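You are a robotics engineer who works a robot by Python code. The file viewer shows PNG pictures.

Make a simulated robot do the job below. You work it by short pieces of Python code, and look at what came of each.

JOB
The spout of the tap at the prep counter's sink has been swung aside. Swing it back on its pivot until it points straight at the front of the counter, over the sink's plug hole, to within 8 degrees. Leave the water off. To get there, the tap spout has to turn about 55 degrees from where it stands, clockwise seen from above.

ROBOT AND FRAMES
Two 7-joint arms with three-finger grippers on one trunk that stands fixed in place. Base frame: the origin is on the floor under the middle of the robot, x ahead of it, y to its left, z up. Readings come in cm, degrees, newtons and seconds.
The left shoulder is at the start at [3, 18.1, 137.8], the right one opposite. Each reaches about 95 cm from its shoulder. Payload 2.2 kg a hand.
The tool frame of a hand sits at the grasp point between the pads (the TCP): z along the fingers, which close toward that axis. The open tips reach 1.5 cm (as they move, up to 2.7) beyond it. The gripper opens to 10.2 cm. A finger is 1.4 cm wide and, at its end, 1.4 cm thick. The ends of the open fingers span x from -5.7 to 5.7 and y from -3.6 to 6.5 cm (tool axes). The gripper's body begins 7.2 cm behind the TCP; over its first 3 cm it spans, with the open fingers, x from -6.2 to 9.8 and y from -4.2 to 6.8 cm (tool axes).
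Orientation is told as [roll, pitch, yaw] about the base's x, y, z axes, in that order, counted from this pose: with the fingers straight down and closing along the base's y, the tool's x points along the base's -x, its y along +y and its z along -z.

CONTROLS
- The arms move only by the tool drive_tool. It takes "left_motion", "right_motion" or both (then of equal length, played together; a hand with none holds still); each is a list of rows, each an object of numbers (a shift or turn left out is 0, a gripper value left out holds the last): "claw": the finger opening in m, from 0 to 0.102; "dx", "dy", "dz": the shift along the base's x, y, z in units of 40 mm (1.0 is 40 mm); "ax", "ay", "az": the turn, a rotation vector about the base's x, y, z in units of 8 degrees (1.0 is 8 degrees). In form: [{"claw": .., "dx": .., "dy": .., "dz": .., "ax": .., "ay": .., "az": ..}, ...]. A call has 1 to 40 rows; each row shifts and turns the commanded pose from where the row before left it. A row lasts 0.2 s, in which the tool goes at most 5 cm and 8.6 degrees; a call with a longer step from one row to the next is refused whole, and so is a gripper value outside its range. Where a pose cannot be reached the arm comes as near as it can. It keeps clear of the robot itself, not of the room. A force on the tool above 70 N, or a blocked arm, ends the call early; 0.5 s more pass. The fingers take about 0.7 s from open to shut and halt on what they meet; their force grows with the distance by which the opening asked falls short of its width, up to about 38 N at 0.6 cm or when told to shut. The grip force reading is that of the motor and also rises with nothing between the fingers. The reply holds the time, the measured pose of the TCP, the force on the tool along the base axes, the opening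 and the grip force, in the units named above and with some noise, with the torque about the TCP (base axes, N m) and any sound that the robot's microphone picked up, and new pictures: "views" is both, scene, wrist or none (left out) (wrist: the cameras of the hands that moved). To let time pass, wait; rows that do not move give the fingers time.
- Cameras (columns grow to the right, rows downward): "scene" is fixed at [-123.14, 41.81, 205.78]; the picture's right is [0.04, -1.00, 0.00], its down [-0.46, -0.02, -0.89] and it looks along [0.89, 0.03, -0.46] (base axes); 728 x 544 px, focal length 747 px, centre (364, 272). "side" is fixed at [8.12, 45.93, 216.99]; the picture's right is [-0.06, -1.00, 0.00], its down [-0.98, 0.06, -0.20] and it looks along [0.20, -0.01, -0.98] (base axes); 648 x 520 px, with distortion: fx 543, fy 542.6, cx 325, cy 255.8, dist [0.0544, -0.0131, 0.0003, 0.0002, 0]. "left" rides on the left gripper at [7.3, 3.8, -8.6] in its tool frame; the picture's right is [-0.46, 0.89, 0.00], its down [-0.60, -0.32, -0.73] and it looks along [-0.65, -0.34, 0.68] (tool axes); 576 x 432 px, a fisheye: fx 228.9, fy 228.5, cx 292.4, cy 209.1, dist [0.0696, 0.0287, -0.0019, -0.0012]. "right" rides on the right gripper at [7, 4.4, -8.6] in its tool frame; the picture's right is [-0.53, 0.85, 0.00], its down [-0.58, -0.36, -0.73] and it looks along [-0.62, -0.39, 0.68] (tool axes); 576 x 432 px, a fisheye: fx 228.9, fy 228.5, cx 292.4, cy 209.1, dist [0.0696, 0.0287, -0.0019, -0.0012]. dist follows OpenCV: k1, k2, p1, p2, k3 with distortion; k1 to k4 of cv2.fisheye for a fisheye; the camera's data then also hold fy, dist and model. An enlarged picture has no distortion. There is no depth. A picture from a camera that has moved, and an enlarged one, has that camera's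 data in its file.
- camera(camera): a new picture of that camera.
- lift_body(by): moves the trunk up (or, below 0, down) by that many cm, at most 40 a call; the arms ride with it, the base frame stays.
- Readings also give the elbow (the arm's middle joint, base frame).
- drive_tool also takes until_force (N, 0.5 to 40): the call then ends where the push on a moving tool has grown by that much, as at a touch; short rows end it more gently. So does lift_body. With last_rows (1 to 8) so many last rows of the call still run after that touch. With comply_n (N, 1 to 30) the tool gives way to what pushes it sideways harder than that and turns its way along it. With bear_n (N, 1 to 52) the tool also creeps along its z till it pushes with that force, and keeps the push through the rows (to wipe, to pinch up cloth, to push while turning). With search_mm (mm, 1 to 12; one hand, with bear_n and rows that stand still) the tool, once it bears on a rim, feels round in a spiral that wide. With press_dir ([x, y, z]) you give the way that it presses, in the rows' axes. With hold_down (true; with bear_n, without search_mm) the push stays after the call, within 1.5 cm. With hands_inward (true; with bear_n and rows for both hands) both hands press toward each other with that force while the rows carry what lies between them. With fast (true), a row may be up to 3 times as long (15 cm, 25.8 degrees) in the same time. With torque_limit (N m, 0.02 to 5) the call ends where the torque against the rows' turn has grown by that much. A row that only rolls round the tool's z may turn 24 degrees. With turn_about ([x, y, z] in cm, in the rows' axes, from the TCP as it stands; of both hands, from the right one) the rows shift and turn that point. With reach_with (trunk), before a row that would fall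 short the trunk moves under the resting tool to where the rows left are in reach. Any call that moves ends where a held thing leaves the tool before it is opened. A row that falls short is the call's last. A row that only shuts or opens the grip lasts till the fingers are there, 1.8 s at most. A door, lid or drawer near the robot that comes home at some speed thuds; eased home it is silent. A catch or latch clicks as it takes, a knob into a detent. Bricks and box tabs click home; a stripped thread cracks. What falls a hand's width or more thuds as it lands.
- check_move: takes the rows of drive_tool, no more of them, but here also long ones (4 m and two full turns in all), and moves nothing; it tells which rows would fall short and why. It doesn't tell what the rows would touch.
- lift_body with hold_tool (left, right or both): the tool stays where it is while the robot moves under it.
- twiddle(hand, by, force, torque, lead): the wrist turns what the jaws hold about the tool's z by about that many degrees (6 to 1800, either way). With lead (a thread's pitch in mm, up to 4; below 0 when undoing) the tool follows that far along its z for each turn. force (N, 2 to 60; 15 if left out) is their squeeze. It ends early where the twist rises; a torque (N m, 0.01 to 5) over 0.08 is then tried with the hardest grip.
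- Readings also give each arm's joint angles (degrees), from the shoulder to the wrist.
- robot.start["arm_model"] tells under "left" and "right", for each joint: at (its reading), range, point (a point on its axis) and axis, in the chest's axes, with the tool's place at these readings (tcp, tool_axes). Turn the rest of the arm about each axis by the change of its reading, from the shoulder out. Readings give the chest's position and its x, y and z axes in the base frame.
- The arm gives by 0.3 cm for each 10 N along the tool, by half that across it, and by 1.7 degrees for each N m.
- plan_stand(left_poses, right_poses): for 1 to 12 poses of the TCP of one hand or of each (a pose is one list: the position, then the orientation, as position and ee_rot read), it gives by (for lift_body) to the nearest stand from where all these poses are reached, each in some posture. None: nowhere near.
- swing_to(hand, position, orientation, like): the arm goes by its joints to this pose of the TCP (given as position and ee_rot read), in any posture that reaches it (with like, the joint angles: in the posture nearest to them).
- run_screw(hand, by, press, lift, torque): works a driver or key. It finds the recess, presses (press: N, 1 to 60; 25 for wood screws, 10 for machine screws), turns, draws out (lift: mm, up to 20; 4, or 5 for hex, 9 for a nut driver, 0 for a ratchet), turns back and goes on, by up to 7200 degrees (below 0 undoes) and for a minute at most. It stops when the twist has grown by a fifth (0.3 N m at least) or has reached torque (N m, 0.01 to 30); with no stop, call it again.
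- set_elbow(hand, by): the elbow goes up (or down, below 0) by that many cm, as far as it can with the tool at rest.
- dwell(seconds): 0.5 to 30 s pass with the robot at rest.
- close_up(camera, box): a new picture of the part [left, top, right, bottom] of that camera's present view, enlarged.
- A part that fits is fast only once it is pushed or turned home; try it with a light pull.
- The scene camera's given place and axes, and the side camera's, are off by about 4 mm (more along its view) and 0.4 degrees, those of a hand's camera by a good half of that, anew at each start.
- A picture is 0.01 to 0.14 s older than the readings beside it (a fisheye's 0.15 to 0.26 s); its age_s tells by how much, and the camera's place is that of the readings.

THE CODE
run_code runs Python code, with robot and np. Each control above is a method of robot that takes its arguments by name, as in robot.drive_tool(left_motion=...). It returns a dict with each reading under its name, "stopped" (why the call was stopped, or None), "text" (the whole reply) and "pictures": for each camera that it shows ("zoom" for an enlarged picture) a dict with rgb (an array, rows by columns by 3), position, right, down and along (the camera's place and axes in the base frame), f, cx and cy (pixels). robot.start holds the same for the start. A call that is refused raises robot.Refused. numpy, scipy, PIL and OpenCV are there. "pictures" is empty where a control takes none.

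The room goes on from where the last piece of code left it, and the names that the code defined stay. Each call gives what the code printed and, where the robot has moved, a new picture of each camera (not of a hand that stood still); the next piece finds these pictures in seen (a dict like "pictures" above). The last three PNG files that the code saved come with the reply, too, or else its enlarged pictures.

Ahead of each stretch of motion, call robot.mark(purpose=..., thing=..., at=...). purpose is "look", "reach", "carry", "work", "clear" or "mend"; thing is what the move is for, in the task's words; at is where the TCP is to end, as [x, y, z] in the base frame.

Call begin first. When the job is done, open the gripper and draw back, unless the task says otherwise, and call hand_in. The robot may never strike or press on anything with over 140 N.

Request:
begin()

```text
The code runs in /workdir/runs/start0.
t: 0.0
left_position: [4.06, 61.02, 128.12]
left_ee_rot: [-0.2, 0.2, 0.0]
left_force: [0.1, -0.2, -0.3]
left_ft_torque: [0.01, -0.01, -0.01]
left_finger_gap: 9.98
left_finger_force: 0.1
left_joint angles: [88.7, -7.2, 9.2, 110.8, -0.6, 47.1, -88.4]
left_elbow: [2.77, 32.84, 171.66]
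right_position: [41.61, 5.44, 132.39]
right_ee_rot: [-0.1, 0.2, -0.1]
right_force: [0.2, 0.4, 0.1]
right_ft_torque: [0.0, 0.0, -0.02]
right_finger_gap: 9.96
right_finger_force: 0.0
right_joint angles: [-36.1, 20.6, 14.8, 100.1, -19.0, 58.1, 48.1]
right_elbow: [19.27, -17.12, 170.45]
trunk travel left (down, up): [-46.2, 7.8]
chest position: [0.19, 0.16, 137.67]
chest axes: [[1.0, 0.0004, -0.0016], [-0.0004, 1.0, -0.0018], [0.0016, 0.0018, 1.0]]
at 0 s; pictures: scene, right, left, side
```

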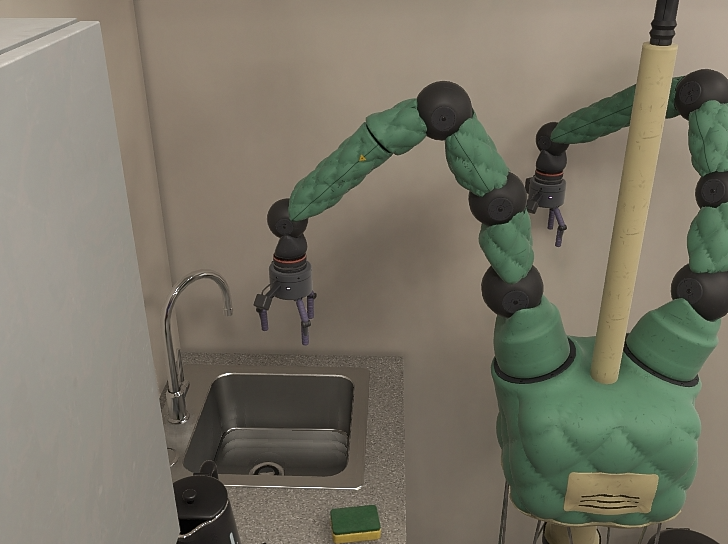

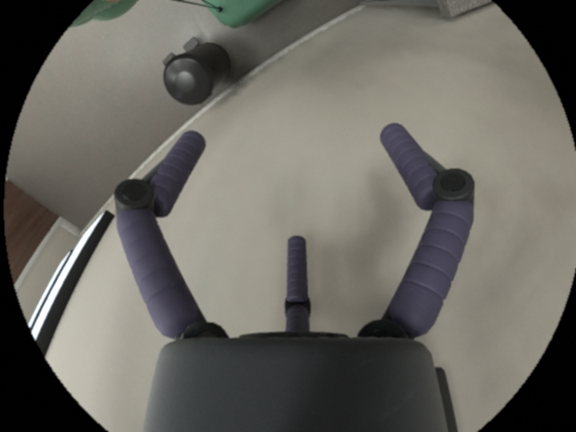

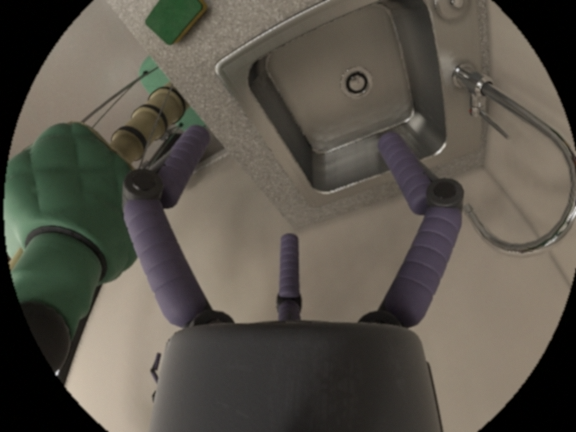

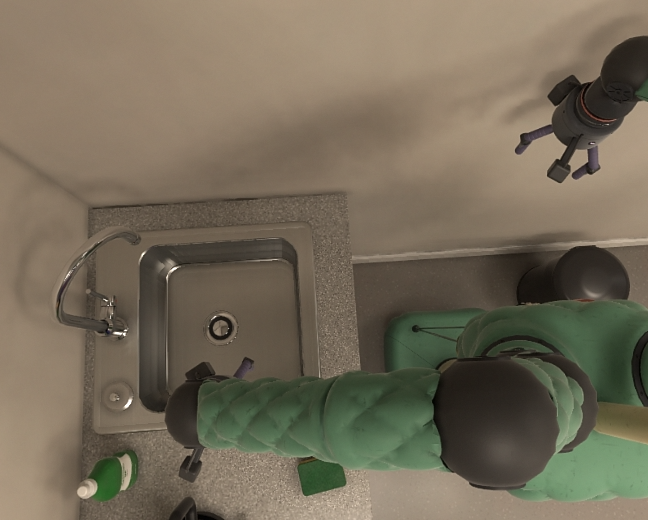

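```python
import pickle, cv2
from PIL import Image
print(robot.start.keys())
for k,v in robot.start['pictures'].items():
    print(k,{a:b for a,b in v.items() if a!='rgb'})
print(robot.start['arm_model'])
z1=robot.close_up(camera='scene',box=[130,250,290,450])
z2=robot.close_up(camera='side',box=[30,205,190,365])
z3=robot.close_up(camera='left',box=[410,40,576,270])
for z in (z1,z2,z3):
    for k,v in z['pictures'].items():
        print(k,v['rgb'].shape,{a:b for a,b in v.items() if a!='rgb'})
```

```text
dict_keys(['stopped', 'text', 't', 'left_position', 'left_ee_rot', 'left_force', 'left_ft_torque', 'left_finger_gap', 'left_finger_force', 'left_joint angles', 'left_elbow', 'right_position', 'right_ee_rot', 'right_force', 'right_ft_torque', 'right_finger_gap', 'right_finger_force', 'right_joint angles', 'right_elbow', 'trunk travel left (down, up)', 'chest position', 'chest axes', 'pictures', 'arm_model'])
scene {'position': array([-123.14,   41.81,  205.78]), 'right': array([ 0.0358, -0.9994,  0.    ]), 'down': array([-0.4577, -0.0164, -0.889 ]), 'along': array([ 0.8884,  0.0318, -0.458 ]), 'f': 747.3, 'cx': 364.0, 'cy': 272.0, 'age_s': 0.103}
right {'position': array([ 34.66,   9.89, 140.85]), 'right': array([ 5.332e-01,  8.459e-01, -5.000e-04]), 'down': array([ 0.5772, -0.3634,  0.7313]), 'along': array([ 0.6185, -0.3902, -0.6821]), 'f': 228.9, 'cx': 292.4, 'cy': 209.1, 'fy': 228.5, 'dist': array([ 0.0696,  0.0287, -0.0019, -0.0012]), 'model': 'fisheye', 'age_s': 0.24}
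left {'position': array([ -3.42,  64.87, 136.56]), 'right': array([ 0.4635,  0.8861, -0.002 ]), 'down': array([ 0.6066, -0.3156,  0.7297]), 'along': array([ 0.646 , -0.3395, -0.6838]), 'f': 228.9, 'cx': 292.4, 'cy': 209.1, 'fy': 228.5, 'dist': array([ 0.0696,  0.0287, -0.0019, -0.0012]), 'model': 'fisheye', 'age_s': 0.19}
side {'position': array([  8.12,  45.93, 216.99]), 'right': array([-0.0627, -0.998 ,  0.    ]), 'down': array([-0.9774,  0.0614, -0.2023]), 'along': array([ 0.2019, -0.0127, -0.9793]), 'f': 543.0, 'cx': 325.0, 'cy': 255.8, 'fy': 542.6, 'dist': array([ 0.0544, -0.0131,  0.0003,  0.0002,  0.    ]), 'model': 'radial', 'age_s': 0.082}
{'left': {'at': [88.69, -7.2, 9.18, 110.83, -0.59, 47.09, -88.36], 'range': [[-129.0, 129.0], [-84.0, 118.0], [-26.0, 95.0], [2.0, 147.0], [-164.0, 164.0], [-115.0, 115.0], [-172.0, 172.0]], 'point': [[2.81, 12.16, -15.57], [2.79, 17.88, 0.17], [2.7, 22.01, 18.43], [2.78, 32.53, 34.37], [3.05, 43.23, 29.66], [3.57, 60.47, 13.7], [3.59, 60.49, 6.7]], 'axis': [[-0.0015, 0.3412, 0.94], [-0.9997, 0.0215, -0.0094], [-0.9997, 0.0215, -0.0094], [-0.9997, 0.0215, -0.0094], [-0.0221, -0.7339, 0.6789], [-0.9996, 0.0284, -0.0018], [-0.0019, -0.0027, 1.0]], 'slides': [False, False, False, False, False, False, False], 'tcp': [3.62, 60.53, -9.15], 'tool_axes': [[-1.0, -0.0001, -0.0019], [-0.0001, 1.0, 0.0027], [0.0019, 0.0027, -1.0]]}, 'right': {'at': [-36.08, 20.57, 14.8, 100.09, -19.03, 58.08, 48.09], 'range': [[-129.0, 129.0], [-84.0, 118.0], [-26.0, 95.0], [2.0, 147.0], [-164.0, 164.0], [-115.0, 115.0], [-172.0, 172.0]], 'point': [[2.81, -12.6, -15.62], [2.79, -18.37, 0.11], [8.07, -20.78, 17.9], [19.31, -17.58, 33.01], [27.78, -9.99, 30.25], [41.12, 4.89, 17.89], [41.14, 4.91, 10.89]], 'axis': [[0.0015, 0.3446, -0.9388], [-0.5893, 0.7587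, 0.2776], [-0.5893, 0.7587, 0.2776], [-0.5893, 0.7587, 0.2776], [0.5678, 0.6334, -0.5259], [-0.7445, 0.6676, 0.0002], [0.0021, 0.0026, -1.0]], 'slides': [False, False, False, False, False, False, False], 'tcp': [41.17, 4.95, -4.96], 'tool_axes': [[-1.0, -0.0004, -0.0021], [-0.0004, 1.0, 0.0026], [0.0021, 0.0026, -1.0]]}}
zoom (544, 728, 3) {'position': array([-123.14,   41.81,  205.78]), 'right': array([ 0.0358, -0.9994,  0.    ]), 'down': array([-0.4577, -0.0164, -0.889 ]), 'along': array([ 0.8884,  0.0318, -0.458 ]), 'f': 2032.7, 'cx': 782.9, 'cy': 59.8, 'age_s': 0.103}
zoom (520, 648, 3) {'position': array([  8.12,  45.93, 216.99]), 'right': array([-0.0627, -0.998 ,  0.    ]), 'down': array([-0.9774,  0.0614, -0.2023]), 'along': array([ 0.2019, -0.0127, -0.9793]), 'f': 1770.2, 'cx': 1016.8, 'cy': 165.2, 'age_s': 0.082}
zoom (576, 576, 3) {'position': array([ -3.42,  64.87, 136.56]), 'right': array([ 0.4635,  0.8861, -0.002 ]), 'down': array([ 0.6066, -0.3156,  0.7297]), 'along': array([ 0.646 , -0.3395, -0.6838]), 'f': 134.3, 'cx': 287.8, 'cy': 287.8, 'age_s': 0.19}
at 0 s; pictures: 002_zoom.png, 003_zoom.png, 004_zoom.png
```

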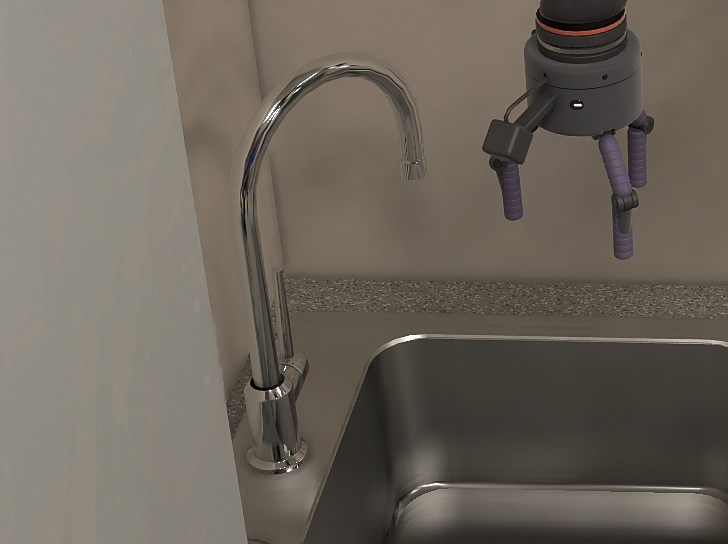

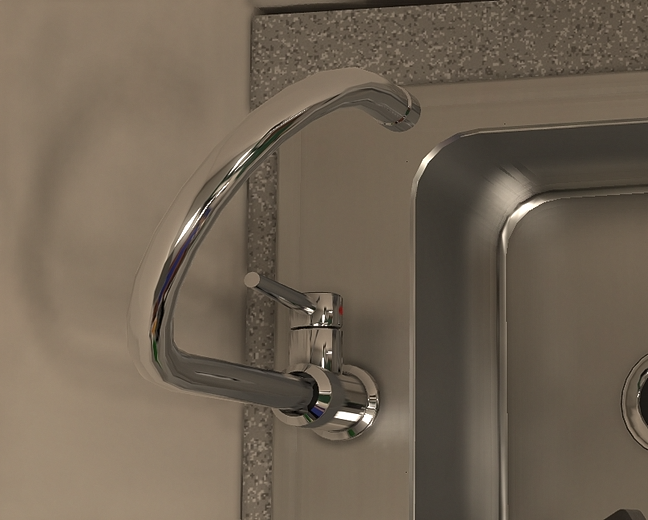

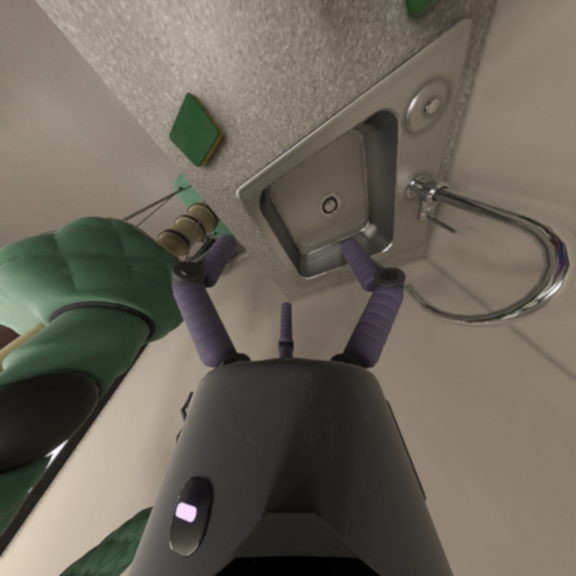

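```python
np.set_printoptions(precision=2,suppress=True)
P0=robot.start['pictures']
Zs=z1['pictures']['zoom'];Zd=z2['pictures']['zoom'];Zl=z3['pictures']['zoom']
def Rm(c): return np.array([c['right'],c['down'],c['along']])
def Km(c): return np.array([[c['f'],0,c['cx']],[0,c.get('fy',c['f']),c['cy']],[0,0,1.]])
def ray(c,uv):
    p=np.array([[uv]],float)
    if c.get('model')=='fisheye':
        xd=(uv[0]-c['cx'])/c['f'];yd=(uv[1]-c['cy'])/c['fy'];td=np.hypot(xd,yd);t=td;k=c['dist']
        for _ in range(50):
            t=t-(t*(1+k[0]*t**2+k[1]*t**4+k[2]*t**6+k[3]*t**8)-td)/(1+3*k[0]*t**2+5*k[1]*t**4+7*k[2]*t**6+9*k[3]*t**8)
        d=np.array([np.sin(t)*xd/td,np.sin(t)*yd/td,np.cos(t)])
    elif c.get('model')=='radial':
        n=cv2.undistortPoints(p,Km(c),np.array(c['dist']))[0,0];d=np.array([*n,1])
    else: d=np.array([(uv[0]-c['cx'])/c['f'],(uv[1]-c['cy'])/c['f'],1])
    d=Rm(c).T@d
    return np.array(c['position'],float),d/np.linalg.norm(d)
def proj(c,X):
    q=Rm(c)@(np.array(X,float)-c['position'])
    if c.get('model')=='fisheye':
        r=np.hypot(q[0],q[1]);t=np.arctan2(r,q[2]);k=c['dist'];td=t*(1+k[0]*t**2+k[1]*t**4+k[2]*t**6+k[3]*t**8)
        return np.array([c['cx']+c['f']*td*q[0]/r,c['cy']+c['fy']*td*q[1]/r])
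    if c.get('model')=='radial':
        return cv2.projectPoints(q[None],np.zeros(3),np.zeros(3),Km(c),np.array(c['dist']))[0][0,0]
    return np.array([c['cx']+c['f']*q[0]/q[2],c['cy']+c['f']*q[1]/q[2]])
def tri(*obs):
    A=np.zeros((3,3));b=np.zeros(3);rs=[]
    for c,uv in obs:
        o,d=ray(c,uv);M=np.eye(3)-np.outer(d,d);A+=M;b+=M@o;rs.append((o,M))
    X=np.linalg.solve(A,b)
    return X,np.array([np.linalg.norm(M@(X-o)) for o,M in rs])
def onz(c,uv,z):
    o,d=ray(c,uv);return o+d*(z-o[2])/d[2]
print('tip',tri((Zs,(414,175)),(Zd,(404,116))),tri((Zs,(414,175)),(Zd,(404,116)),(P0['left'],(470,207))))
print('base',tri((Zs,(278,458)),(Zd,(343,402))),tri((Zs,(278,458)),(Zd,(343,402)),(P0['left'],(463,75))))
print('bodytop',tri((Zs,(267,383)),(Zd,(300,393))))
print('lever top',tri((Zs,(278,270)),(Zd,(252,280))),tri((Zs,(278,270)),(Zd,(252,280)),(P0['left'],(507,136))))
print('drain',tri((P0['scene'],(267,472)),(P0['side'],(222,328)),(P0['left'],(356,82))))
print('corner',tri((P0['scene'],(403,357)),(P0['side'],(346,193)),(P0['left'],(296,231))))
a=robot.close_up(camera='scene',box=[150,255,260,340])
b=robot.close_up(camera='side',box=[45,215,155,300])
c=robot.close_up(camera='side',box=[60,170,400,520])
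```

```text
tip (array([ 35.2 ,  81.37, 111.82]), array([0.31, 0.31])) (array([ 35.14,  81.6 , 111.66]), array([0.53, 0.16, 0.46]))
base (array([19.99, 92.36, 91.35]), array([0.41, 0.41])) (array([19.89, 92.36, 91.32]), array([0.41, 0.42, 0.18]))
bodytop (array([19.99, 92.28, 99.51]), array([0.29, 0.29]))
lever top (array([ 26.46,  92.25, 107.07]), array([0.43, 0.43])) (array([ 26.43,  92.33, 106.55]), array([0.53, 0.57, 0.57]))
drain (array([19.64, 71.7 , 75.  ]), array([0.43, 0.41, 0.57]))
corner (array([49.73, 37.87, 90.46]), array([0.64, 0.4 , 0.39]))
at 0 s; pictures: 005_zoom.png, 006_zoom.png, 007_zoom.png
```

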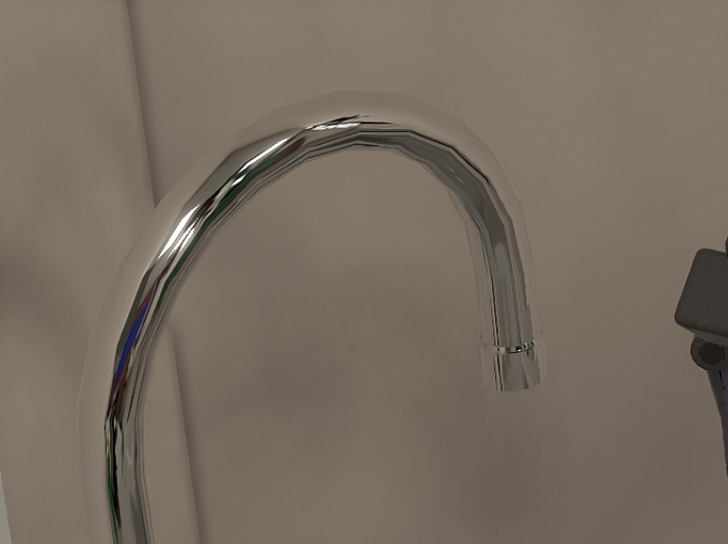

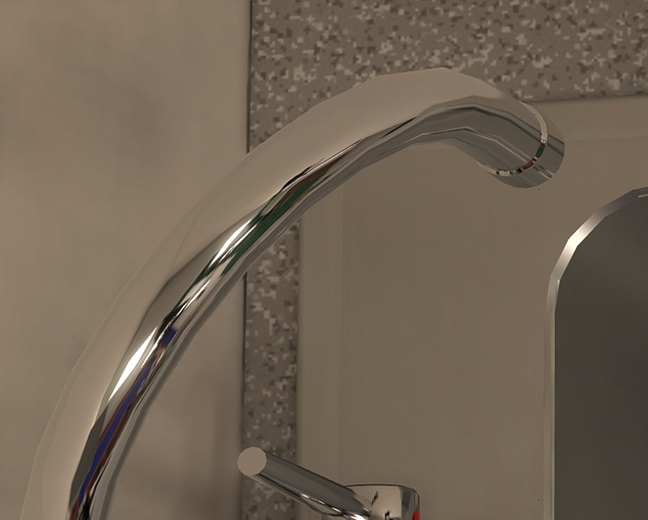

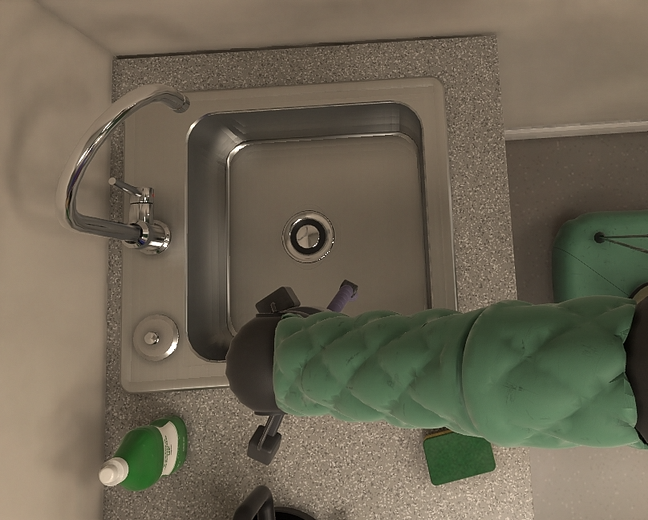

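```python
from scipy.optimize import least_squares
from scipy.spatial.transform import Rotation as Ro
A=a['pictures']['zoom'];B=b['pictures']['zoom'];C=c['pictures']['zoom']
for name,pts in dict(front=[(496,38),(506,160),(516,295),(533,510)],back=[(113,60),(107,300),(104,440)],basinback=[(187,135),(186,335)],far=[(115,59),(496,37)]).items():
    Q=np.array([onz(C,p,90.5) for p in pts]);d=Q[0]-Q[-1];print(name,Q,np.degrees(np.arctan2(d[1],d[0])))
def spout(px,py,th,L,zc,zt,n=60):
    u=np.array([np.cos(np.radians(th)),np.sin(np.radians(th)),0]);o=np.array([px,py,0]);Z=np.array([0,0,1.])
    P=[o+Z*z for z in np.linspace(99.5,zc,n)]
    P+=[o+u*L/2*(1-np.cos(t))+Z*(zc+L/2*np.sin(t)) for t in np.linspace(0,np.pi,2*n)]
    P+=[o+u*L+Z*z for z in np.linspace(zc,zt,n//2)]
    return np.array(P)
obsA=[(110,520),(108,400),(140,270),(215,175),(300,127),(360,118),(440,145),(493,220),(510,300),(515,380)]
obsB=[(57,505),(95,380),(170,270),(270,175),(350,125),(440,104),(500,132),(530,152)]
def resid(p,cams):
    S=spout(*p,111.8);r=[]
    for cam,obs in cams:
        U=np.array([proj(cam,X) for X in S])
        for o in obs:
            o=np.array(o);d=U[1:]-U[:-1];t=np.clip(((o-U[:-1])*d).sum(1)/((d*d).sum(1)+1e-9),0,1)
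            r.append(np.linalg.norm(U[:-1]+t[:,None]*d-o,axis=1).min()/cam['f']*150)
    return np.r_[r,(p[0]-20),(p[1]-92.3)]
s=least_squares(resid,[20,92.3,-35.6,18.7,116],args=([(A,obsA),(B,obsB)],));print(s.x,s.fun)
def overlay(cam,S,fn):
    im=cam['rgb'].copy()
    for X in S[::3]:
        u=proj(cam,X);cv2.circle(im,(int(round(u[0])),int(round(u[1]))),1,(255,0,0),-1)
    Image.fromarray(im).save(fn)
S=spout(*s.x,111.8)
overlay(A,S,'oa.png');overlay(B,S,'ob.png');overlay(P0['left'],S,'ol.png')
print('tube dia',58/A['f']*((S[120]-A['position'])@A['along']))
```

```text
front [[ 48.83  38.17  90.5 ]
 [ 28.72  38.01  90.5 ]
 [  7.86  38.01  90.5 ]
 [-22.67  37.86  90.5 ]] 0.2415039527646469
back [[ 49.   100.13  90.5 ]
 [ 11.02 100.12  90.5 ]
 [ -9.16 100.04  90.5 ]] 0.09044982366040115
basinback [[35.88 88.13 90.5 ]
 [ 5.09 88.1  90.5 ]] 0.06207105291098537
far [[49.15 99.81 90.5 ]
 [49.   38.15 90.5 ]] 89.85782016300325
[ 20.51  92.58 -36.27  18.51 117.35] [0.09 0.42 0.29 0.37 0.45 0.42 0.11 0.3  0.53 0.48 0.2  0.53 0.48 0.25
 0.06 0.18 0.18 0.16 0.51 0.28]
tube dia 2.086309634563056
at 0 s; pictures: oa.png, ob.png, ol.png
```

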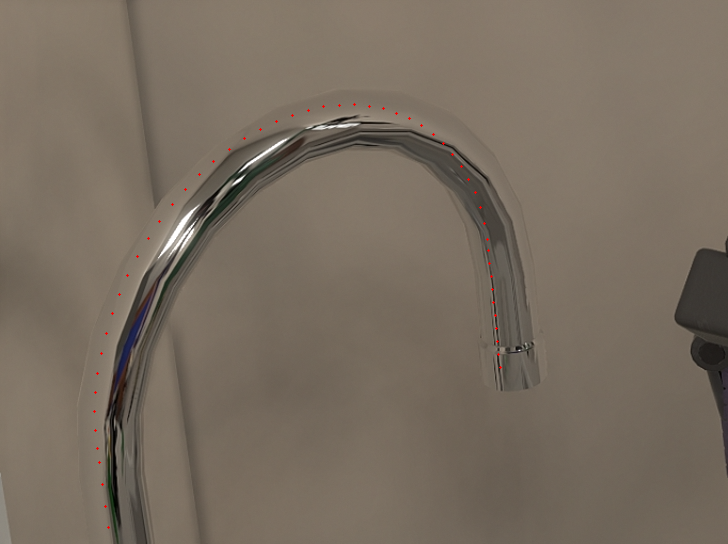

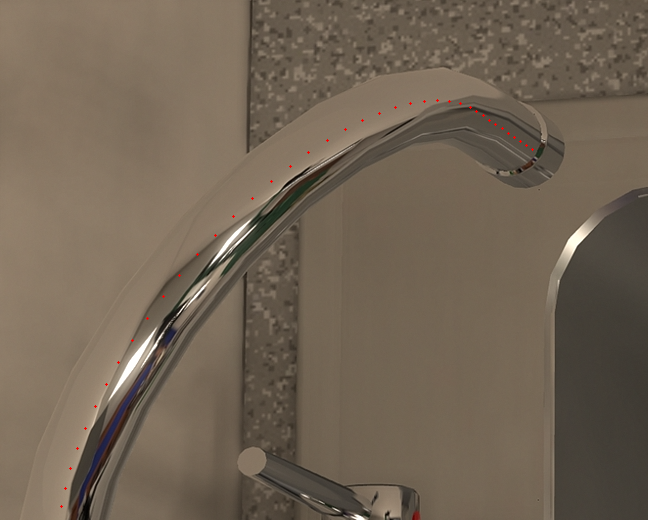

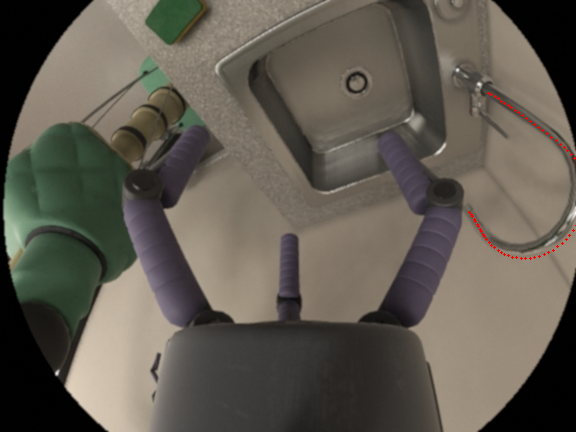

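```python
im=Image.fromarray(P0['left']['rgb']).crop((436,50,576,270)).resize((700,1100),Image.BICUBIC);im.save('lc.png')
AM=robot.start['arm_model']['left'];CP=np.array(robot.start['chest position']);CA=np.array(robot.start['chest axes']).T
def fk(q):
    R=np.eye(3);t=np.zeros(3);pts=[]
    for i in range(7):
        p=np.array(AM['point'][i]);ax=np.array(AM['axis'][i]);ax=ax/np.linalg.norm(ax)
        pts.append(CP+CA@(R@p+t))
        Ri=Ro.from_rotvec(ax*np.radians(q[i]-AM['at'][i])).as_matrix()
        t=R@(p-Ri@p)+t;R=R@Ri
    return CP+CA@(R@np.array(AM['tcp'])+t),CA@R@np.array(AM['tool_axes']).T,np.array(pts)
R0=np.diag([-1.,1,-1])
def toR(e): return Ro.from_euler('xyz',e,degrees=True).as_matrix()@R0
def toE(R): return Ro.from_matrix(R@R0.T).as_euler('xyz',degrees=True)
def Rz(a): return Ro.from_euler('z',a,degrees=True).as_matrix()
def rows_from(poses,claws=None):
    out=[]
    for i in range(1,len(poses)):
        d=(poses[i][0]-poses[i-1][0])/4;r=np.degrees(Ro.from_matrix(poses[i][1]@poses[i-1][1].T).as_rotvec())/8
        row=dict(dx=float(d[0]),dy=float(d[1]),dz=float(d[2]),ax=float(r[0]),ay=float(r[1]),az=float(r[2]))
        if claws is not None and claws[i-1] is not None: row['claw']=float(claws[i-1])
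        out.append(row)
    return out
def interp(p0,Ra,p1,Rb,n):
    rv=Ro.from_matrix(Rb@Ra.T).as_rotvec()
    return [(p0+(p1-p0)*t,Ro.from_rotvec(rv*t).as_matrix()@Ra) for t in np.linspace(0,1,n+1)]
ps=np.array(robot.start['left_position']);Rs=toR(robot.start['left_ee_rot'])
piv=np.array([20.,92.3,0]);th=-35.7;L=18.6;zc=116.8
u=Rz(th)@[1,0,0];Z=np.array([0,0,1.]);nrm=np.cross(Z,u)
def grasp(phi,tilt,sg=1):
    # phi: angle along the arc from its top toward the outlet; tilt: about the tube, away from the arc's plane
    f=np.radians(phi);out=u*np.sin(f)+Z*np.cos(f);tan=-u*np.cos(f)+Z*np.sin(f)
    p=piv+u*L/2+Z*zc+out*L/2
    z=-out*np.cos(np.radians(tilt))+nrm*np.sin(np.radians(tilt));x=tan*sg
    return p,np.array([x,np.cross(z,x),z]).T
for phi,tilt in [(0,25),(0,35),(30,30),(45,35),(45,45),(60,45),(90,45),(90,55)]:
    p,R=grasp(phi,tilt)
    pre=p-R[:,2]*8
    poses=interp(ps,Rs,pre,R,16)+[(p,R)]+[(piv+Rz(-a_)@(p-piv),Rz(-a_)@R) for a_ in np.linspace(5,55,11)]
    poses.append((poses[-1][0]-poses[-1][1][:,2]*10,poses[-1][1]))
    r=robot.check_move(left_motion=rows_from(poses))
    print(phi,tilt,p,'wrist',p-R[:,2]*22.9,'turn',np.degrees(Ro.from_matrix(R@Rs.T).magnitude()).round(),r['text'])
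```

```text
0 25 [ 27.55  86.87 126.1 ] wrist [ 21.9   79.01 146.85] turn 43.0 left hand would fall short: row 28, 29 (row 28: joint 4, 7 at its end (1 is at the shoulder); short by 0.8 cm and 4.0 degrees; another posture of the arm reaches the last pose; with reach_with the robot looks for a place from which the rows are in reach)
0 35 [ 27.55  86.87 126.1 ] wrist [ 19.89  76.21 144.86] turn 50.0 left hand would fall short: row 27, 28, 29 (row 27: joint 4, 7 at its end (1 is at the shoulder); short by 1.0 cm and 6.0 degrees; another posture of the arm reaches the last pose; with reach_with the robot looks for a place from which the rows are in reach)
30 30 [ 31.33  84.16 124.85] wrist [ 32.7   69.07 142.03] turn 60.0 every row is in reach
45 35 [ 32.89  83.04 123.38] wrist [ 36.    64.63 136.64] turn 73.0 left hand would fall short: row 24, 25, 26, 27, 28, 29 (row 24: joint 5 at its end (1 is at the shoulder); short by 1.1 cm and 4.0 degrees; another posture of the arm reaches the last pose; with reach_with the robot looks for a place from which the rows are in reach)
45 45 [ 32.89  83.04 123.38] wrist [ 32.74  63.2  134.83] turn 80.0 left hand would fall short: row 22, 23, 24, 25, 26, 27, 28, 29 (row 22: joint 5 at its end (1 is at the shoulder); short by 1.1 cm and 4.0 degrees; another posture of the arm reaches the last pose; with reach_with the robot looks for a place from which the rows are in reach)
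60 45 [ 34.09  82.17 121.45] wrist [ 36.03  60.84 129.55] turn 91.0 left hand would fall short: row 23, 24, 25, 26, 27, 28, 29 (row 23: joint 3, 5 at its end (1 is at the shoulder); short by 1.7 cm and 6.0 degrees; another posture of the arm reaches the last pose; with reach_with the robot looks for a place from which the rows are in reach)
90 45 [ 35.1   81.45 116.8 ] wrist [ 38.81  58.85 116.8 ] turn 115.0 left hand would fall short: row 22, 23, 24, 25, 26, 27, 28, 29 (row 22: joint 5 at its end (1 is at the shoulder); short by 1.4 cm and 5.0 degrees; another posture of the arm reaches the last pose; with reach_with the robot looks for a place from which the rows are in reach)
90 55 [ 35.1   81.45 116.8 ] wrist [ 34.82  58.55 116.8 ] turn 120.0 left hand would fall short: row 20, 21, 22, 23, 24, 25, 26, 27, 28, 29 (row 20: joint 5 at its end (1 is at the shoulder); short by 1.1 cm and 4.0 degrees; another posture of the arm reaches the last pose; with reach_with the robot looks for a place from which the rows are in reach)
at 0 s; pictures: scene, side, lc.png
```

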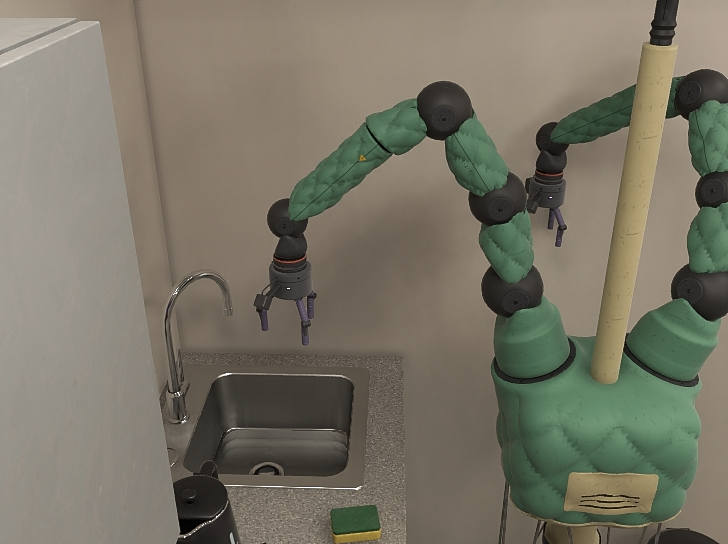

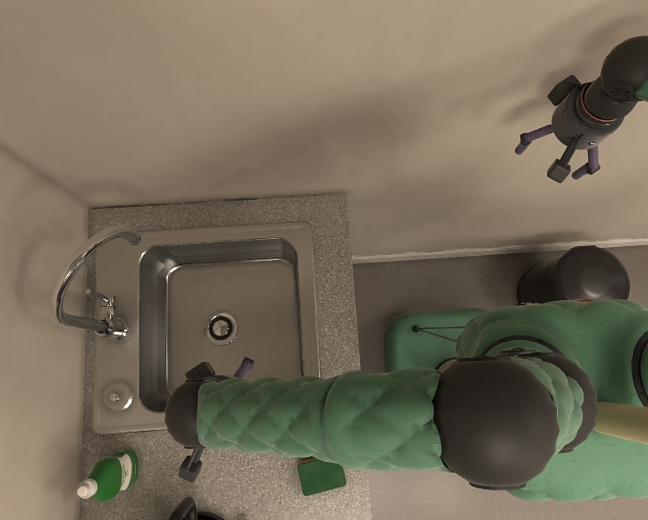

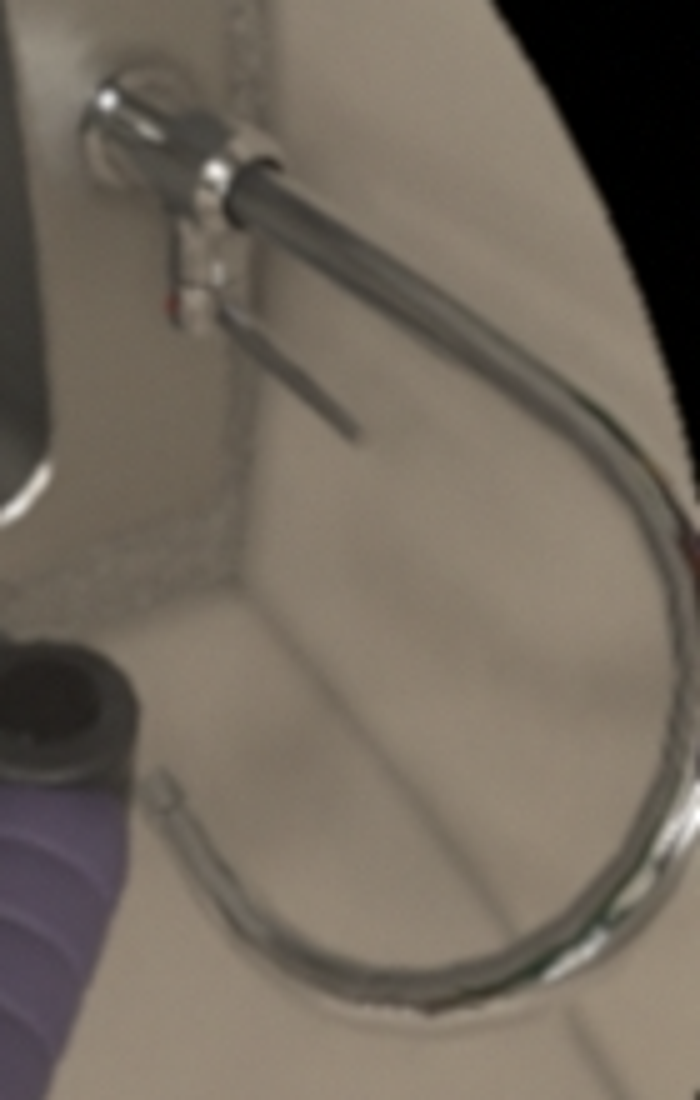

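```python
lc=lambda x,y:(436+x/5,50+y/5)
def adj(c,d):
    c=dict(c);R=Ro.from_rotvec(np.radians(d[3:])).as_matrix()
    c['position']=c['position']+d[:3]
    for k in('right','down','along'):c[k]=R@c[k]
    return c
obsL=[lc(*p) for p in [(300,226),(420,305),(560,403),(650,495),(690,640),(675,800),(610,925),(520,985),(430,1003),(330,985),(245,925),(190,840)]]
def raydist(c,uv,S):
    o,d=ray(c,uv);Q=S-o;Q=Q-np.outer(Q@d,d);e=Q[1:]-Q[:-1]
    t=np.clip(-(Q[:-1]*e).sum(1)/((e*e).sum(1)+1e-12),0,1)
    return np.linalg.norm(Q[:-1]+t[:,None]*e,axis=1).min()
def ptres(c,uv,X):
    o,d=ray(c,uv);v=X-o;return v-d*(v@d)
def res2(x):
    p=x[:6];ds=x[6:24].reshape(3,6);zb,zt=x[24:26];F=x[26:].reshape(-1,3)
    S=spout(*p);r=[]
    for cam,i,obs in[(A,0,obsA),(B,1,obsB),(P0['left'],2,obsL)]:
        cc=adj(cam,ds[i]);r+=[raydist(cc,o,S)/0.15 for o in obs]
    for X,ob in [(S[-1],[(A,0,(515,381)),(B,1,(531,153)),(P0['left'],2,lc(155,783))]),
                 (np.array([p[0],p[1],zb]),[(Zs,0,(278,458)),(Zd,1,(343,402)),(P0['left'],2,lc(137,128))]),
                 (np.array([p[0],p[1],zt]),[(Zs,0,(267,383)),(Zd,1,(298,393)),(P0['left'],2,lc(255,195))]),
                 (F[0],[(Zs,0,(278,271)),(B,1,(252,461)),(P0['left'],2,lc(357,434))]),
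                 (F[1],[(P0['scene'],0,(267,472)),(C,1,(308,237)),(P0['left'],2,(356,82))])]:
        for cam,i,uv in ob: r+=list(ptres(adj(cam,ds[i]),uv,X)/0.2)
    r+=list((ds/np.array([[.4]*3+[.35]*3,[.4]*3+[.35]*3,[.22]*3+[.25]*3])).ravel())
    return np.array(r)
x0=np.r_[20,92.3,-35.7,18.6,117,111.8,np.zeros(18),91.3,99.5,26.4,92.3,106.8,19.6,71.7,75]
s2=least_squares(res2,x0);print(s2.x[:6],s2.x[6:24].reshape(3,6),s2.x[24:],s2.cost)
cov=np.linalg.inv(s2.jac.T@s2.jac);print(np.sqrt(np.diag(cov))[:6])
piv=np.array([*s2.x[:2],0]);th,L,zc=s2.x[2:5];u=Rz(th)@[1,0,0];nrm=np.cross(Z,u);DS=s2.x[6:24].reshape(3,6)
rg=np.array(AM['range'])
def ik(q0,p,R):
    def f(q):
        pp,RR,_=fk(q);return np.r_[pp-p,20*Ro.from_matrix(RR@R.T).as_rotvec(),0.004*(q-q0)]
    s=least_squares(f,q0,bounds=(rg[:,0],rg[:,1]));return s.x,np.linalg.norm(s.fun[:6])
for phi,tilt in [(20,20),(20,25),(25,20),(25,25),(30,20),(30,25),(30,30),(35,20),(40,20)]:
    p,R=grasp(phi,tilt)
    pre=p-R[:,2]*8
    poses=interp(ps,Rs,pre,R,16)+[(p,R)]+[(piv+Rz(-a_)@(p-piv),Rz(-a_)@R) for a_ in np.linspace(5,60,12)]
    poses.append((poses[-1][0]-poses[-1][1][:,2]*10,poses[-1][1]))
    r=robot.check_move(left_motion=rows_from(poses))
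    print(phi,tilt,p,'wrist',p-R[:,2]*22.9,r['text'][:130])
    q=np.array(AM['at'])
    for i,(pp,RR) in enumerate(poses):
        q,e=ik(q,pp,RR)
        if i in(16,17,23,29,30):print('   ',i,q.round(),round(e,2))
```

```text
[ 20.71  93.16 -35.75  19.05 115.84 110.56] [[-0.05 -0.05 -0.03  0.25  0.18  0.09]
 [ 0.04 -0.25 -0.19  0.04 -0.11 -0.23]
 [ 0.    0.09  0.07 -0.06 -0.31  0.06]] [ 90.06  98.27  27.1   92.93 105.77  20.21  72.2   73.79] 20.081358354443346
[0.32 0.31 0.52 0.14 0.32 0.38]
20 20 [ 31.09  85.69 124.79] wrist [ 32.48  75.04 145.01] left hand would fall short: row 28, 29, 30 (row 28: joint 4, 7 at its end (1 is at the shoulder); short by 1.2 cm and 5.0 degrees;
    16 [ 56.  24.   2.  71. -38.  49. -78.] 0.0
    17 [ 60.  33.   2.  64. -37.  44. -80.] 0.0
    23 [  68.   20.    5.   85.  -13.   24. -130.] 0.0
    29 [  76.   -8.   88.    2.    7.   57. -172.] 3.65
    30 [  79.  -22.   93.    2.    8.   66. -172.] 4.09
20 25 [ 31.09  85.69 124.79] wrist [ 31.19  73.69 144.29] left hand would fall short: row 27, 28, 29, 30 (row 27: joint 4, 7 at its end (1 is at the shoulder); short by 0.9 cm and 4.0 degr
    16 [ 57.  20.   5.  77. -42.  40. -74.] 0.0
    17 [ 61.  30.   5.  69. -41.  36. -76.] 0.0
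    23 [  70.   19.    5.   88.   -0.   19. -143.] 0.01
    29 [  77.   -8.   88.    2.   10.   57. -172.] 4.92
    30 [  81.  -22.   93.    2.   12.   66. -172.] 5.51
25 20 [ 31.71  85.24 124.47] wrist [ 34.51  73.57 143.98] left hand would fall short: row 28, 29, 30 (row 28: joint 3, 7 at its end (1 is at the shoulder); short by 1.4 cm and 6.0 degrees;
    16 [ 53.  25.   3.  72. -47.  50. -71.] 0.0
    17 [ 58.  33.   3.  65. -46.  45. -73.] 0.0
    23 [  67.   18.    6.   89.  -31.   19. -114.] 0.0
    29 [  76.  -15.   95.    4.    5.   50. -172.] 3.83
    30 [  78.  -33.   95.   17.    5.   55. -172.] 4.4
25 25 [ 31.71  85.24 124.47] wrist [ 33.17  72.26 143.28] left hand would fall short: row 26, 27, 28, 29, 30 (row 26: joint 7 at its end (1 is at the shoulder); short by 0.3 cm and 1.0 deg
    16 [ 54.  20.   6.  77. -52.  42. -66.] 0.0
    17 [ 58.  30.   6.  70. -52.  38. -67.] 0.0
    23 [  68.   19.    3.   93.  -20.   12. -125.] 0.01
    29 [  76.  -13.   95.    2.    8.   51. -172.] 5.19
    30 [  79.  -31.   95.   15.    8.   57. -172.] 5.99
30 20 [ 32.31  84.81 124.09] wrist [ 36.46  72.17 142.73] left hand would fall short: row 27, 28, 29, 30 (row 27: joint 7 at its end (1 is at the shoulder); short by 1.2 cm and 5.0 degrees
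    16 [ 51.  25.   5.  72. -55.  52. -65.] 0.0
    17 [ 56.  34.   5.  66. -55.  47. -66.] 0.0
    23 [ 65.  16.   9.  92. -56.  17. -89.] 0.0
    29 [  75.  -23.   95.   19.    2.   38. -172.] 3.97
    30 [  76.  -43.   95.   33.    2.   43. -172.] 4.54
30 25 [ 32.31  84.81 124.09] wrist [ 35.07  70.89 142.06] left hand would fall short: row 26, 27, 28, 29, 30 (row 26: joint 3, 7 at its end (1 is at the shoulder); short by 0.3 cm and 1.0 
    16 [ 51.  20.   8.  78. -61.  45. -59.] 0.0
    17 [ 56.  30.   7.  70. -61.  40. -60.] 0.0
    23 [ 67.  16.   7.  95. -62.   9. -85.] 0.01
    29 [  83.   22.   -9.  105. -117.  -25.  -62.] 0.0
    30 [  89.   11.  -11.  113. -124.  -33.  -56.] 0.0
30 30 [ 32.31  84.81 124.09] wrist [ 33.66  69.73 141.26] every row is in reach
    16 [ 52.  16.  12.  82. -68.  39. -51.] 0.0
    17 [ 57.  27.  11.  73. -69.  34. -53.] 0.0
    23 [ 69.  13.  12.  95. -82.   2. -65.] 0.0
    29 [  85.   19.    1.   99. -112.  -32.  -67.] 0.0
    30 [  92.    8.   -1.  106. -118.  -40.  -63.] 0.0
35 20 [ 32.88  84.4  123.64] wrist [ 38.32  70.83 141.27] every row is in reach
    16 [ 48.  27.   6.  72. -62.  55. -59.] 0.0
    17 [ 54.  35.   6.  66. -62.  50. -61.] 0.0
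    23 [ 63.  13.  15.  91. -82.  18. -65.] 0.0
    29 [  81.   11.   10.  100. -103.  -16.  -76.] 0.0
    30 [  85.   -1.    6.  112. -116.  -21.  -64.] 0.0
40 20 [ 33.41  84.02 123.14] wrist [ 40.06  69.58 139.62] every row is in reach
    16 [ 46.  28.   7.  72. -68.  59. -54.] 0.0
    17 [ 52.  36.   7.  65. -69.  53. -56.] 0.0
    23 [  61.   11.   21.   91. -100.   22.  -47.] 0.0
    29 [  81.  -21.   72.   60. -120.  -18.  -58.] 0.0
    30 [  85.  -38.   69.   76. -124.  -24.  -55.] 0.0
at 0 s; pictures: scene, side
```

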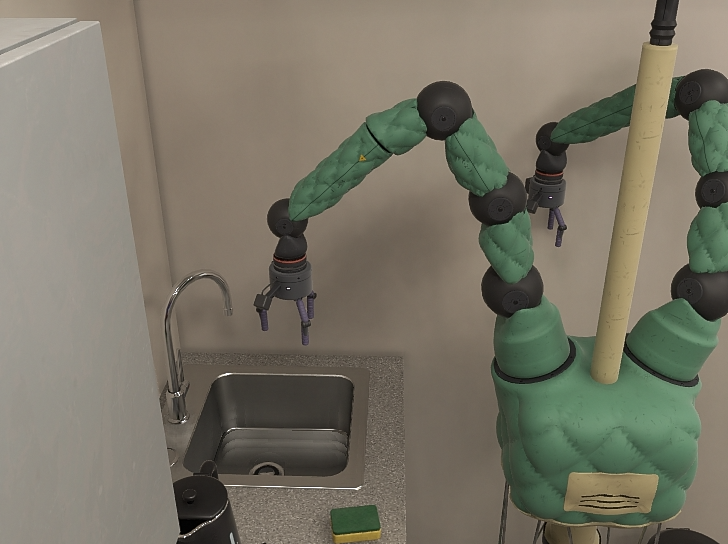

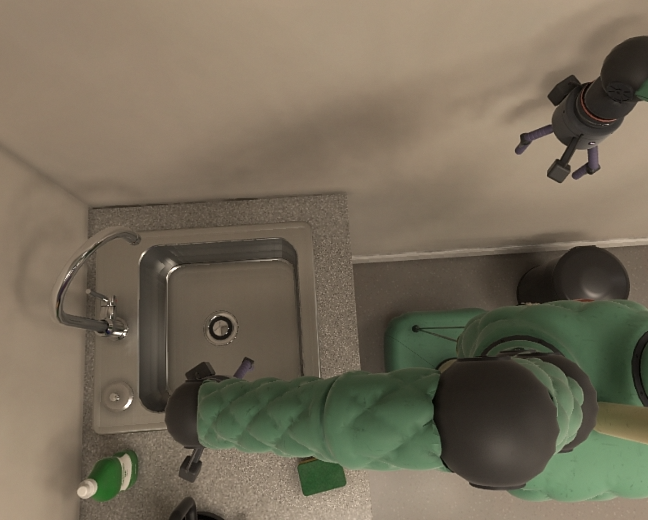

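```python
def grasp2(phi,tilt):
    p,R=grasp(phi,tilt);return p,R@Rz(-60),R
for phi,tilt in [(0,20),(10,15),(10,20),(15,15),(15,20),(20,15),(20,20)]:
    p,R,_=grasp2(phi,tilt)
    pre=p-R[:,2]*8
    poses=interp(ps,Rs,pre,R,16)+[(p,R)]+[(piv+Rz(-a_)@(p-piv),Rz(-a_)@R) for a_ in np.linspace(5,60,12)]
    poses.append((poses[-1][0]-poses[-1][1][:,2]*10,poses[-1][1]))
    r=robot.check_move(left_motion=rows_from(poses))
    print(phi,tilt,p,toE(R),'wrist',p-R[:,2]*22.9,r['text'][:130])
    q=np.array(AM['at'])
    for i,(pp,RR) in enumerate(poses):
        q,e=ik(q,pp,RR)
        if i in(16,17,23,29,30):print('   ',i,q.round(),round(e,2))
```

```text
0 20 [ 28.44  87.6  125.37] [ 10.31 -17.23  22.68] wrist [ 23.86  81.24 146.88] every row is in reach
    16 [ 69.  29.  -2.  62.  -1.  54. -47.] 0.0
    17 [ 70.  37.  -1.  57.  -1.  49. -47.] 0.0
    23 [ 76.  32.   0.  62.  13.  54. -90.] 0.0
    29 [  81.   38.   -2.   55.   18.   70. -124.] 0.0
    30 [  84.   36.   -7.   49.   18.   82. -123.] 0.0
10 15 [ 29.78  86.63 125.22] [16.28 -7.7  21.82] wrist [ 29.44  79.57 147.  ] every row is in reach
    16 [ 62.  31.  -3.  59. -19.  59. -34.] 0.0
    17 [ 64.  39.  -1.  55. -18.  54. -35.] 0.0
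    23 [ 70.  26.   3.  71.  -3.  43. -78.] 0.0
    29 [  79.   25.    3.   72.   14.   50. -125.] 0.0
    30 [  81.   18.   -0.   72.   13.   60. -125.] 0.0
10 20 [ 29.78  86.63 125.22] [ 19.01 -11.82  20.49] wrist [ 28.24  78.09 146.41] every row is in reach
    16 [ 63.  25.   0.  67. -19.  49. -34.] 0.0
    17 [ 65.  34.   1.  61. -19.  45. -34.] 0.0
    23 [ 72.  24.   4.  74.   5.  38. -85.] 0.0
    29 [  81.   25.    4.   71.   21.   51. -132.] 0.0
    30 [  84.   19.    1.   72.   21.   61. -131.] 0.0
15 15 [ 30.44  86.15 125.04] [20.52 -5.   21.36] wrist [ 31.63  78.   146.41] every row is in reach
    16 [ 59.  30.  -1.  61. -27.  58. -28.] 0.0
    17 [ 62.  38.  -0.  57. -26.  53. -29.] 0.0
    23 [ 69.  23.   5.  76. -10.  37. -72.] 0.0
    29 [  79.   21.    5.   78.   15.   41. -128.] 0.0
    30 [  81.   12.    2.   81.   15.   50. -128.] 0.0
15 20 [ 30.44  86.15 125.04] [23.22 -9.02 19.73] wrist [ 30.39  76.54 145.83] every row is in reach
    16 [ 60.  24.   2.  69. -28.  48. -26.] 0.0
    17 [ 62.  33.   2.  62. -28.  44. -27.] 0.0
    23 [ 70.  21.   6.  79.  -2.  31. -80.] 0.0
    29 [  81.   21.    6.   78.   25.   43. -137.] 0.0
    30 [  84.   12.    3.   81.   24.   52. -136.] 0.0
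20 15 [ 31.09  85.69 124.79] [24.72 -2.27 21.09] wrist [ 33.76  76.46 145.58] every row is in reach
    16 [ 56.  29.   0.  63. -35.  58. -22.] 0.0
    17 [ 59.  37.   1.  58. -35.  52. -23.] 0.0
    23 [ 67.  21.   6.  81. -21.  31. -62.] 0.0
    29 [  79.   17.    7.   85.   18.   32. -132.] 0.0
    30 [  81.    7.    4.   90.   17.   41. -132.] 0.0
20 20 [ 31.09  85.69 124.79] [27.36 -6.16 19.18] wrist [ 32.48  75.04 145.01] every row is in reach
    16 [ 56.  24.   4.  70. -38.  49. -18.] 0.0
    17 [ 60.  33.   4.  63. -37.  44. -20.] 0.0
    23 [ 68.  19.   6.  84. -13.  24. -70.] 0.0
    29 [  81.   16.    9.   83.   29.   35. -143.] 0.0
    30 [  85.    6.    6.   88.   28.   43. -142.] 0.0
at 0 s; pictures: scene, side
```

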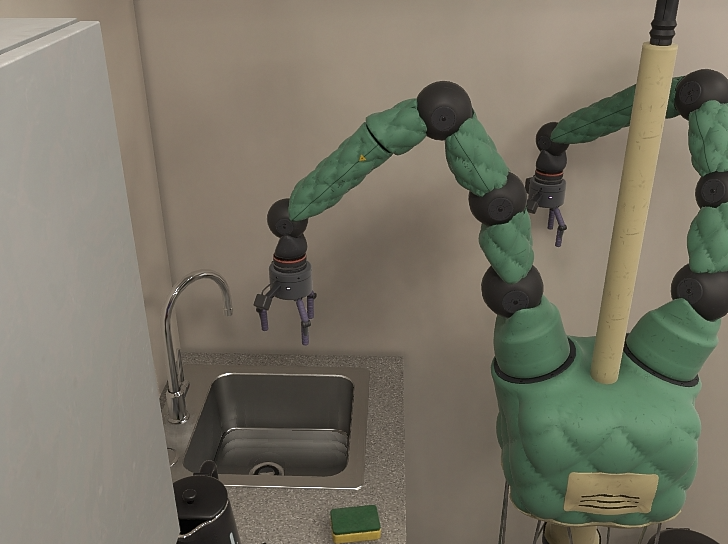

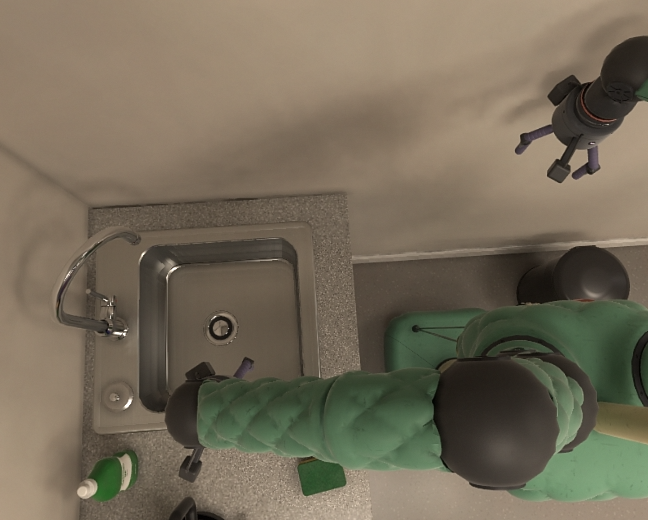

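```python
pg,Rg,Rt=grasp2(15,15)
tcp_g=pg+Rt[:,1]*0.55
pre=tcp_g-Rg[:,2]*7
S=spout(*s2.x[:6])
n=13
ts=np.linspace(0,1,n+1);ss=ts*ts*(3-2*ts)
ctrl=ps+(pre-ps)*0.72;ctrl[2]=136
rv=Ro.from_matrix(Rg@Rs.T).as_rotvec()
poses=[((1-t)**2*ps+2*t*(1-t)*ctrl+t*t*pre,Ro.from_rotvec(rv*t).as_matrix()@Rs) for t in ss]
tips=np.array([[5.8*np.cos(np.radians(a_)),5.8*np.sin(np.radians(a_)),z_] for a_ in(90,-30,210) for z_ in(1.5,0,-2)])
cl=[min(np.linalg.norm(S-(p+R@t),axis=1).min() for t in tips)-1.8 for p,R in poses]
print(np.array(cl),pre,[round(np.linalg.norm(poses[i+1][0]-poses[i][0]),1) for i in range(n)])
assert min(cl)>2.5
robot.mark(purpose='reach',thing='tap spout',at=[float(v) for v in pre])
r=robot.drive_tool(left_motion=rows_from(poses));print(r['text'])
```

```text
[29.53 28.73 26.58 23.47 19.85 16.14 12.72  9.9   7.86  6.58  5.85  5.51
  5.44  5.44] [ 31.14  84.07 131.71] [np.float64(0.9), np.float64(2.4), np.float64(3.6), np.float64(4.3), np.float64(4.5), np.float64(4.5), np.float64(4.1), np.float64(3.6), np.float64(3.0), np.float64(2.3), np.float64(1.7), np.float64(1.1), np.float64(0.4)]
t: 4.0
left_position: [30.94, 83.85, 131.99]
left_ee_rot: [20.6, -5.1, 21.3]
left_force: [-0.2, 0.1, -0.5]
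left_ft_torque: [-0.01, -0.01, 0.01]
left_finger_gap: 9.98
left_finger_force: 0.0
left_joint angles: [59.3, 29.0, 0.1, 61.2, -26.6, 56.9, -28.6]
left_elbow: [14.02, 45.99, 160.26]
right_position: [41.61, 5.42, 132.35]
right_ee_rot: [-0.1, 0.2, -0.1]
right_force: [0.2, 0.0, -0.1]
right_ft_torque: [0.01, -0.02, -0.02]
right_finger_gap: 9.96
right_finger_force: 0.0
right_joint angles: [-36.1, 20.4, 14.8, 100.3, -19.0, 58.0, 48.1]
right_elbow: [19.43, -17.22, 170.88]
left joints allow a turn about the tool's z of: [140.0, -200.0]
trunk travel left (down, up): [-46.2, 7.8]
chest position: [0.27, 0.32, 137.52]
chest axes: [[1.0, 0.0, -0.0023], [0.0, 1.0, -0.0025], [0.0023, 0.0025, 1.0]]
at 4 s; pictures: scene, left, side
```

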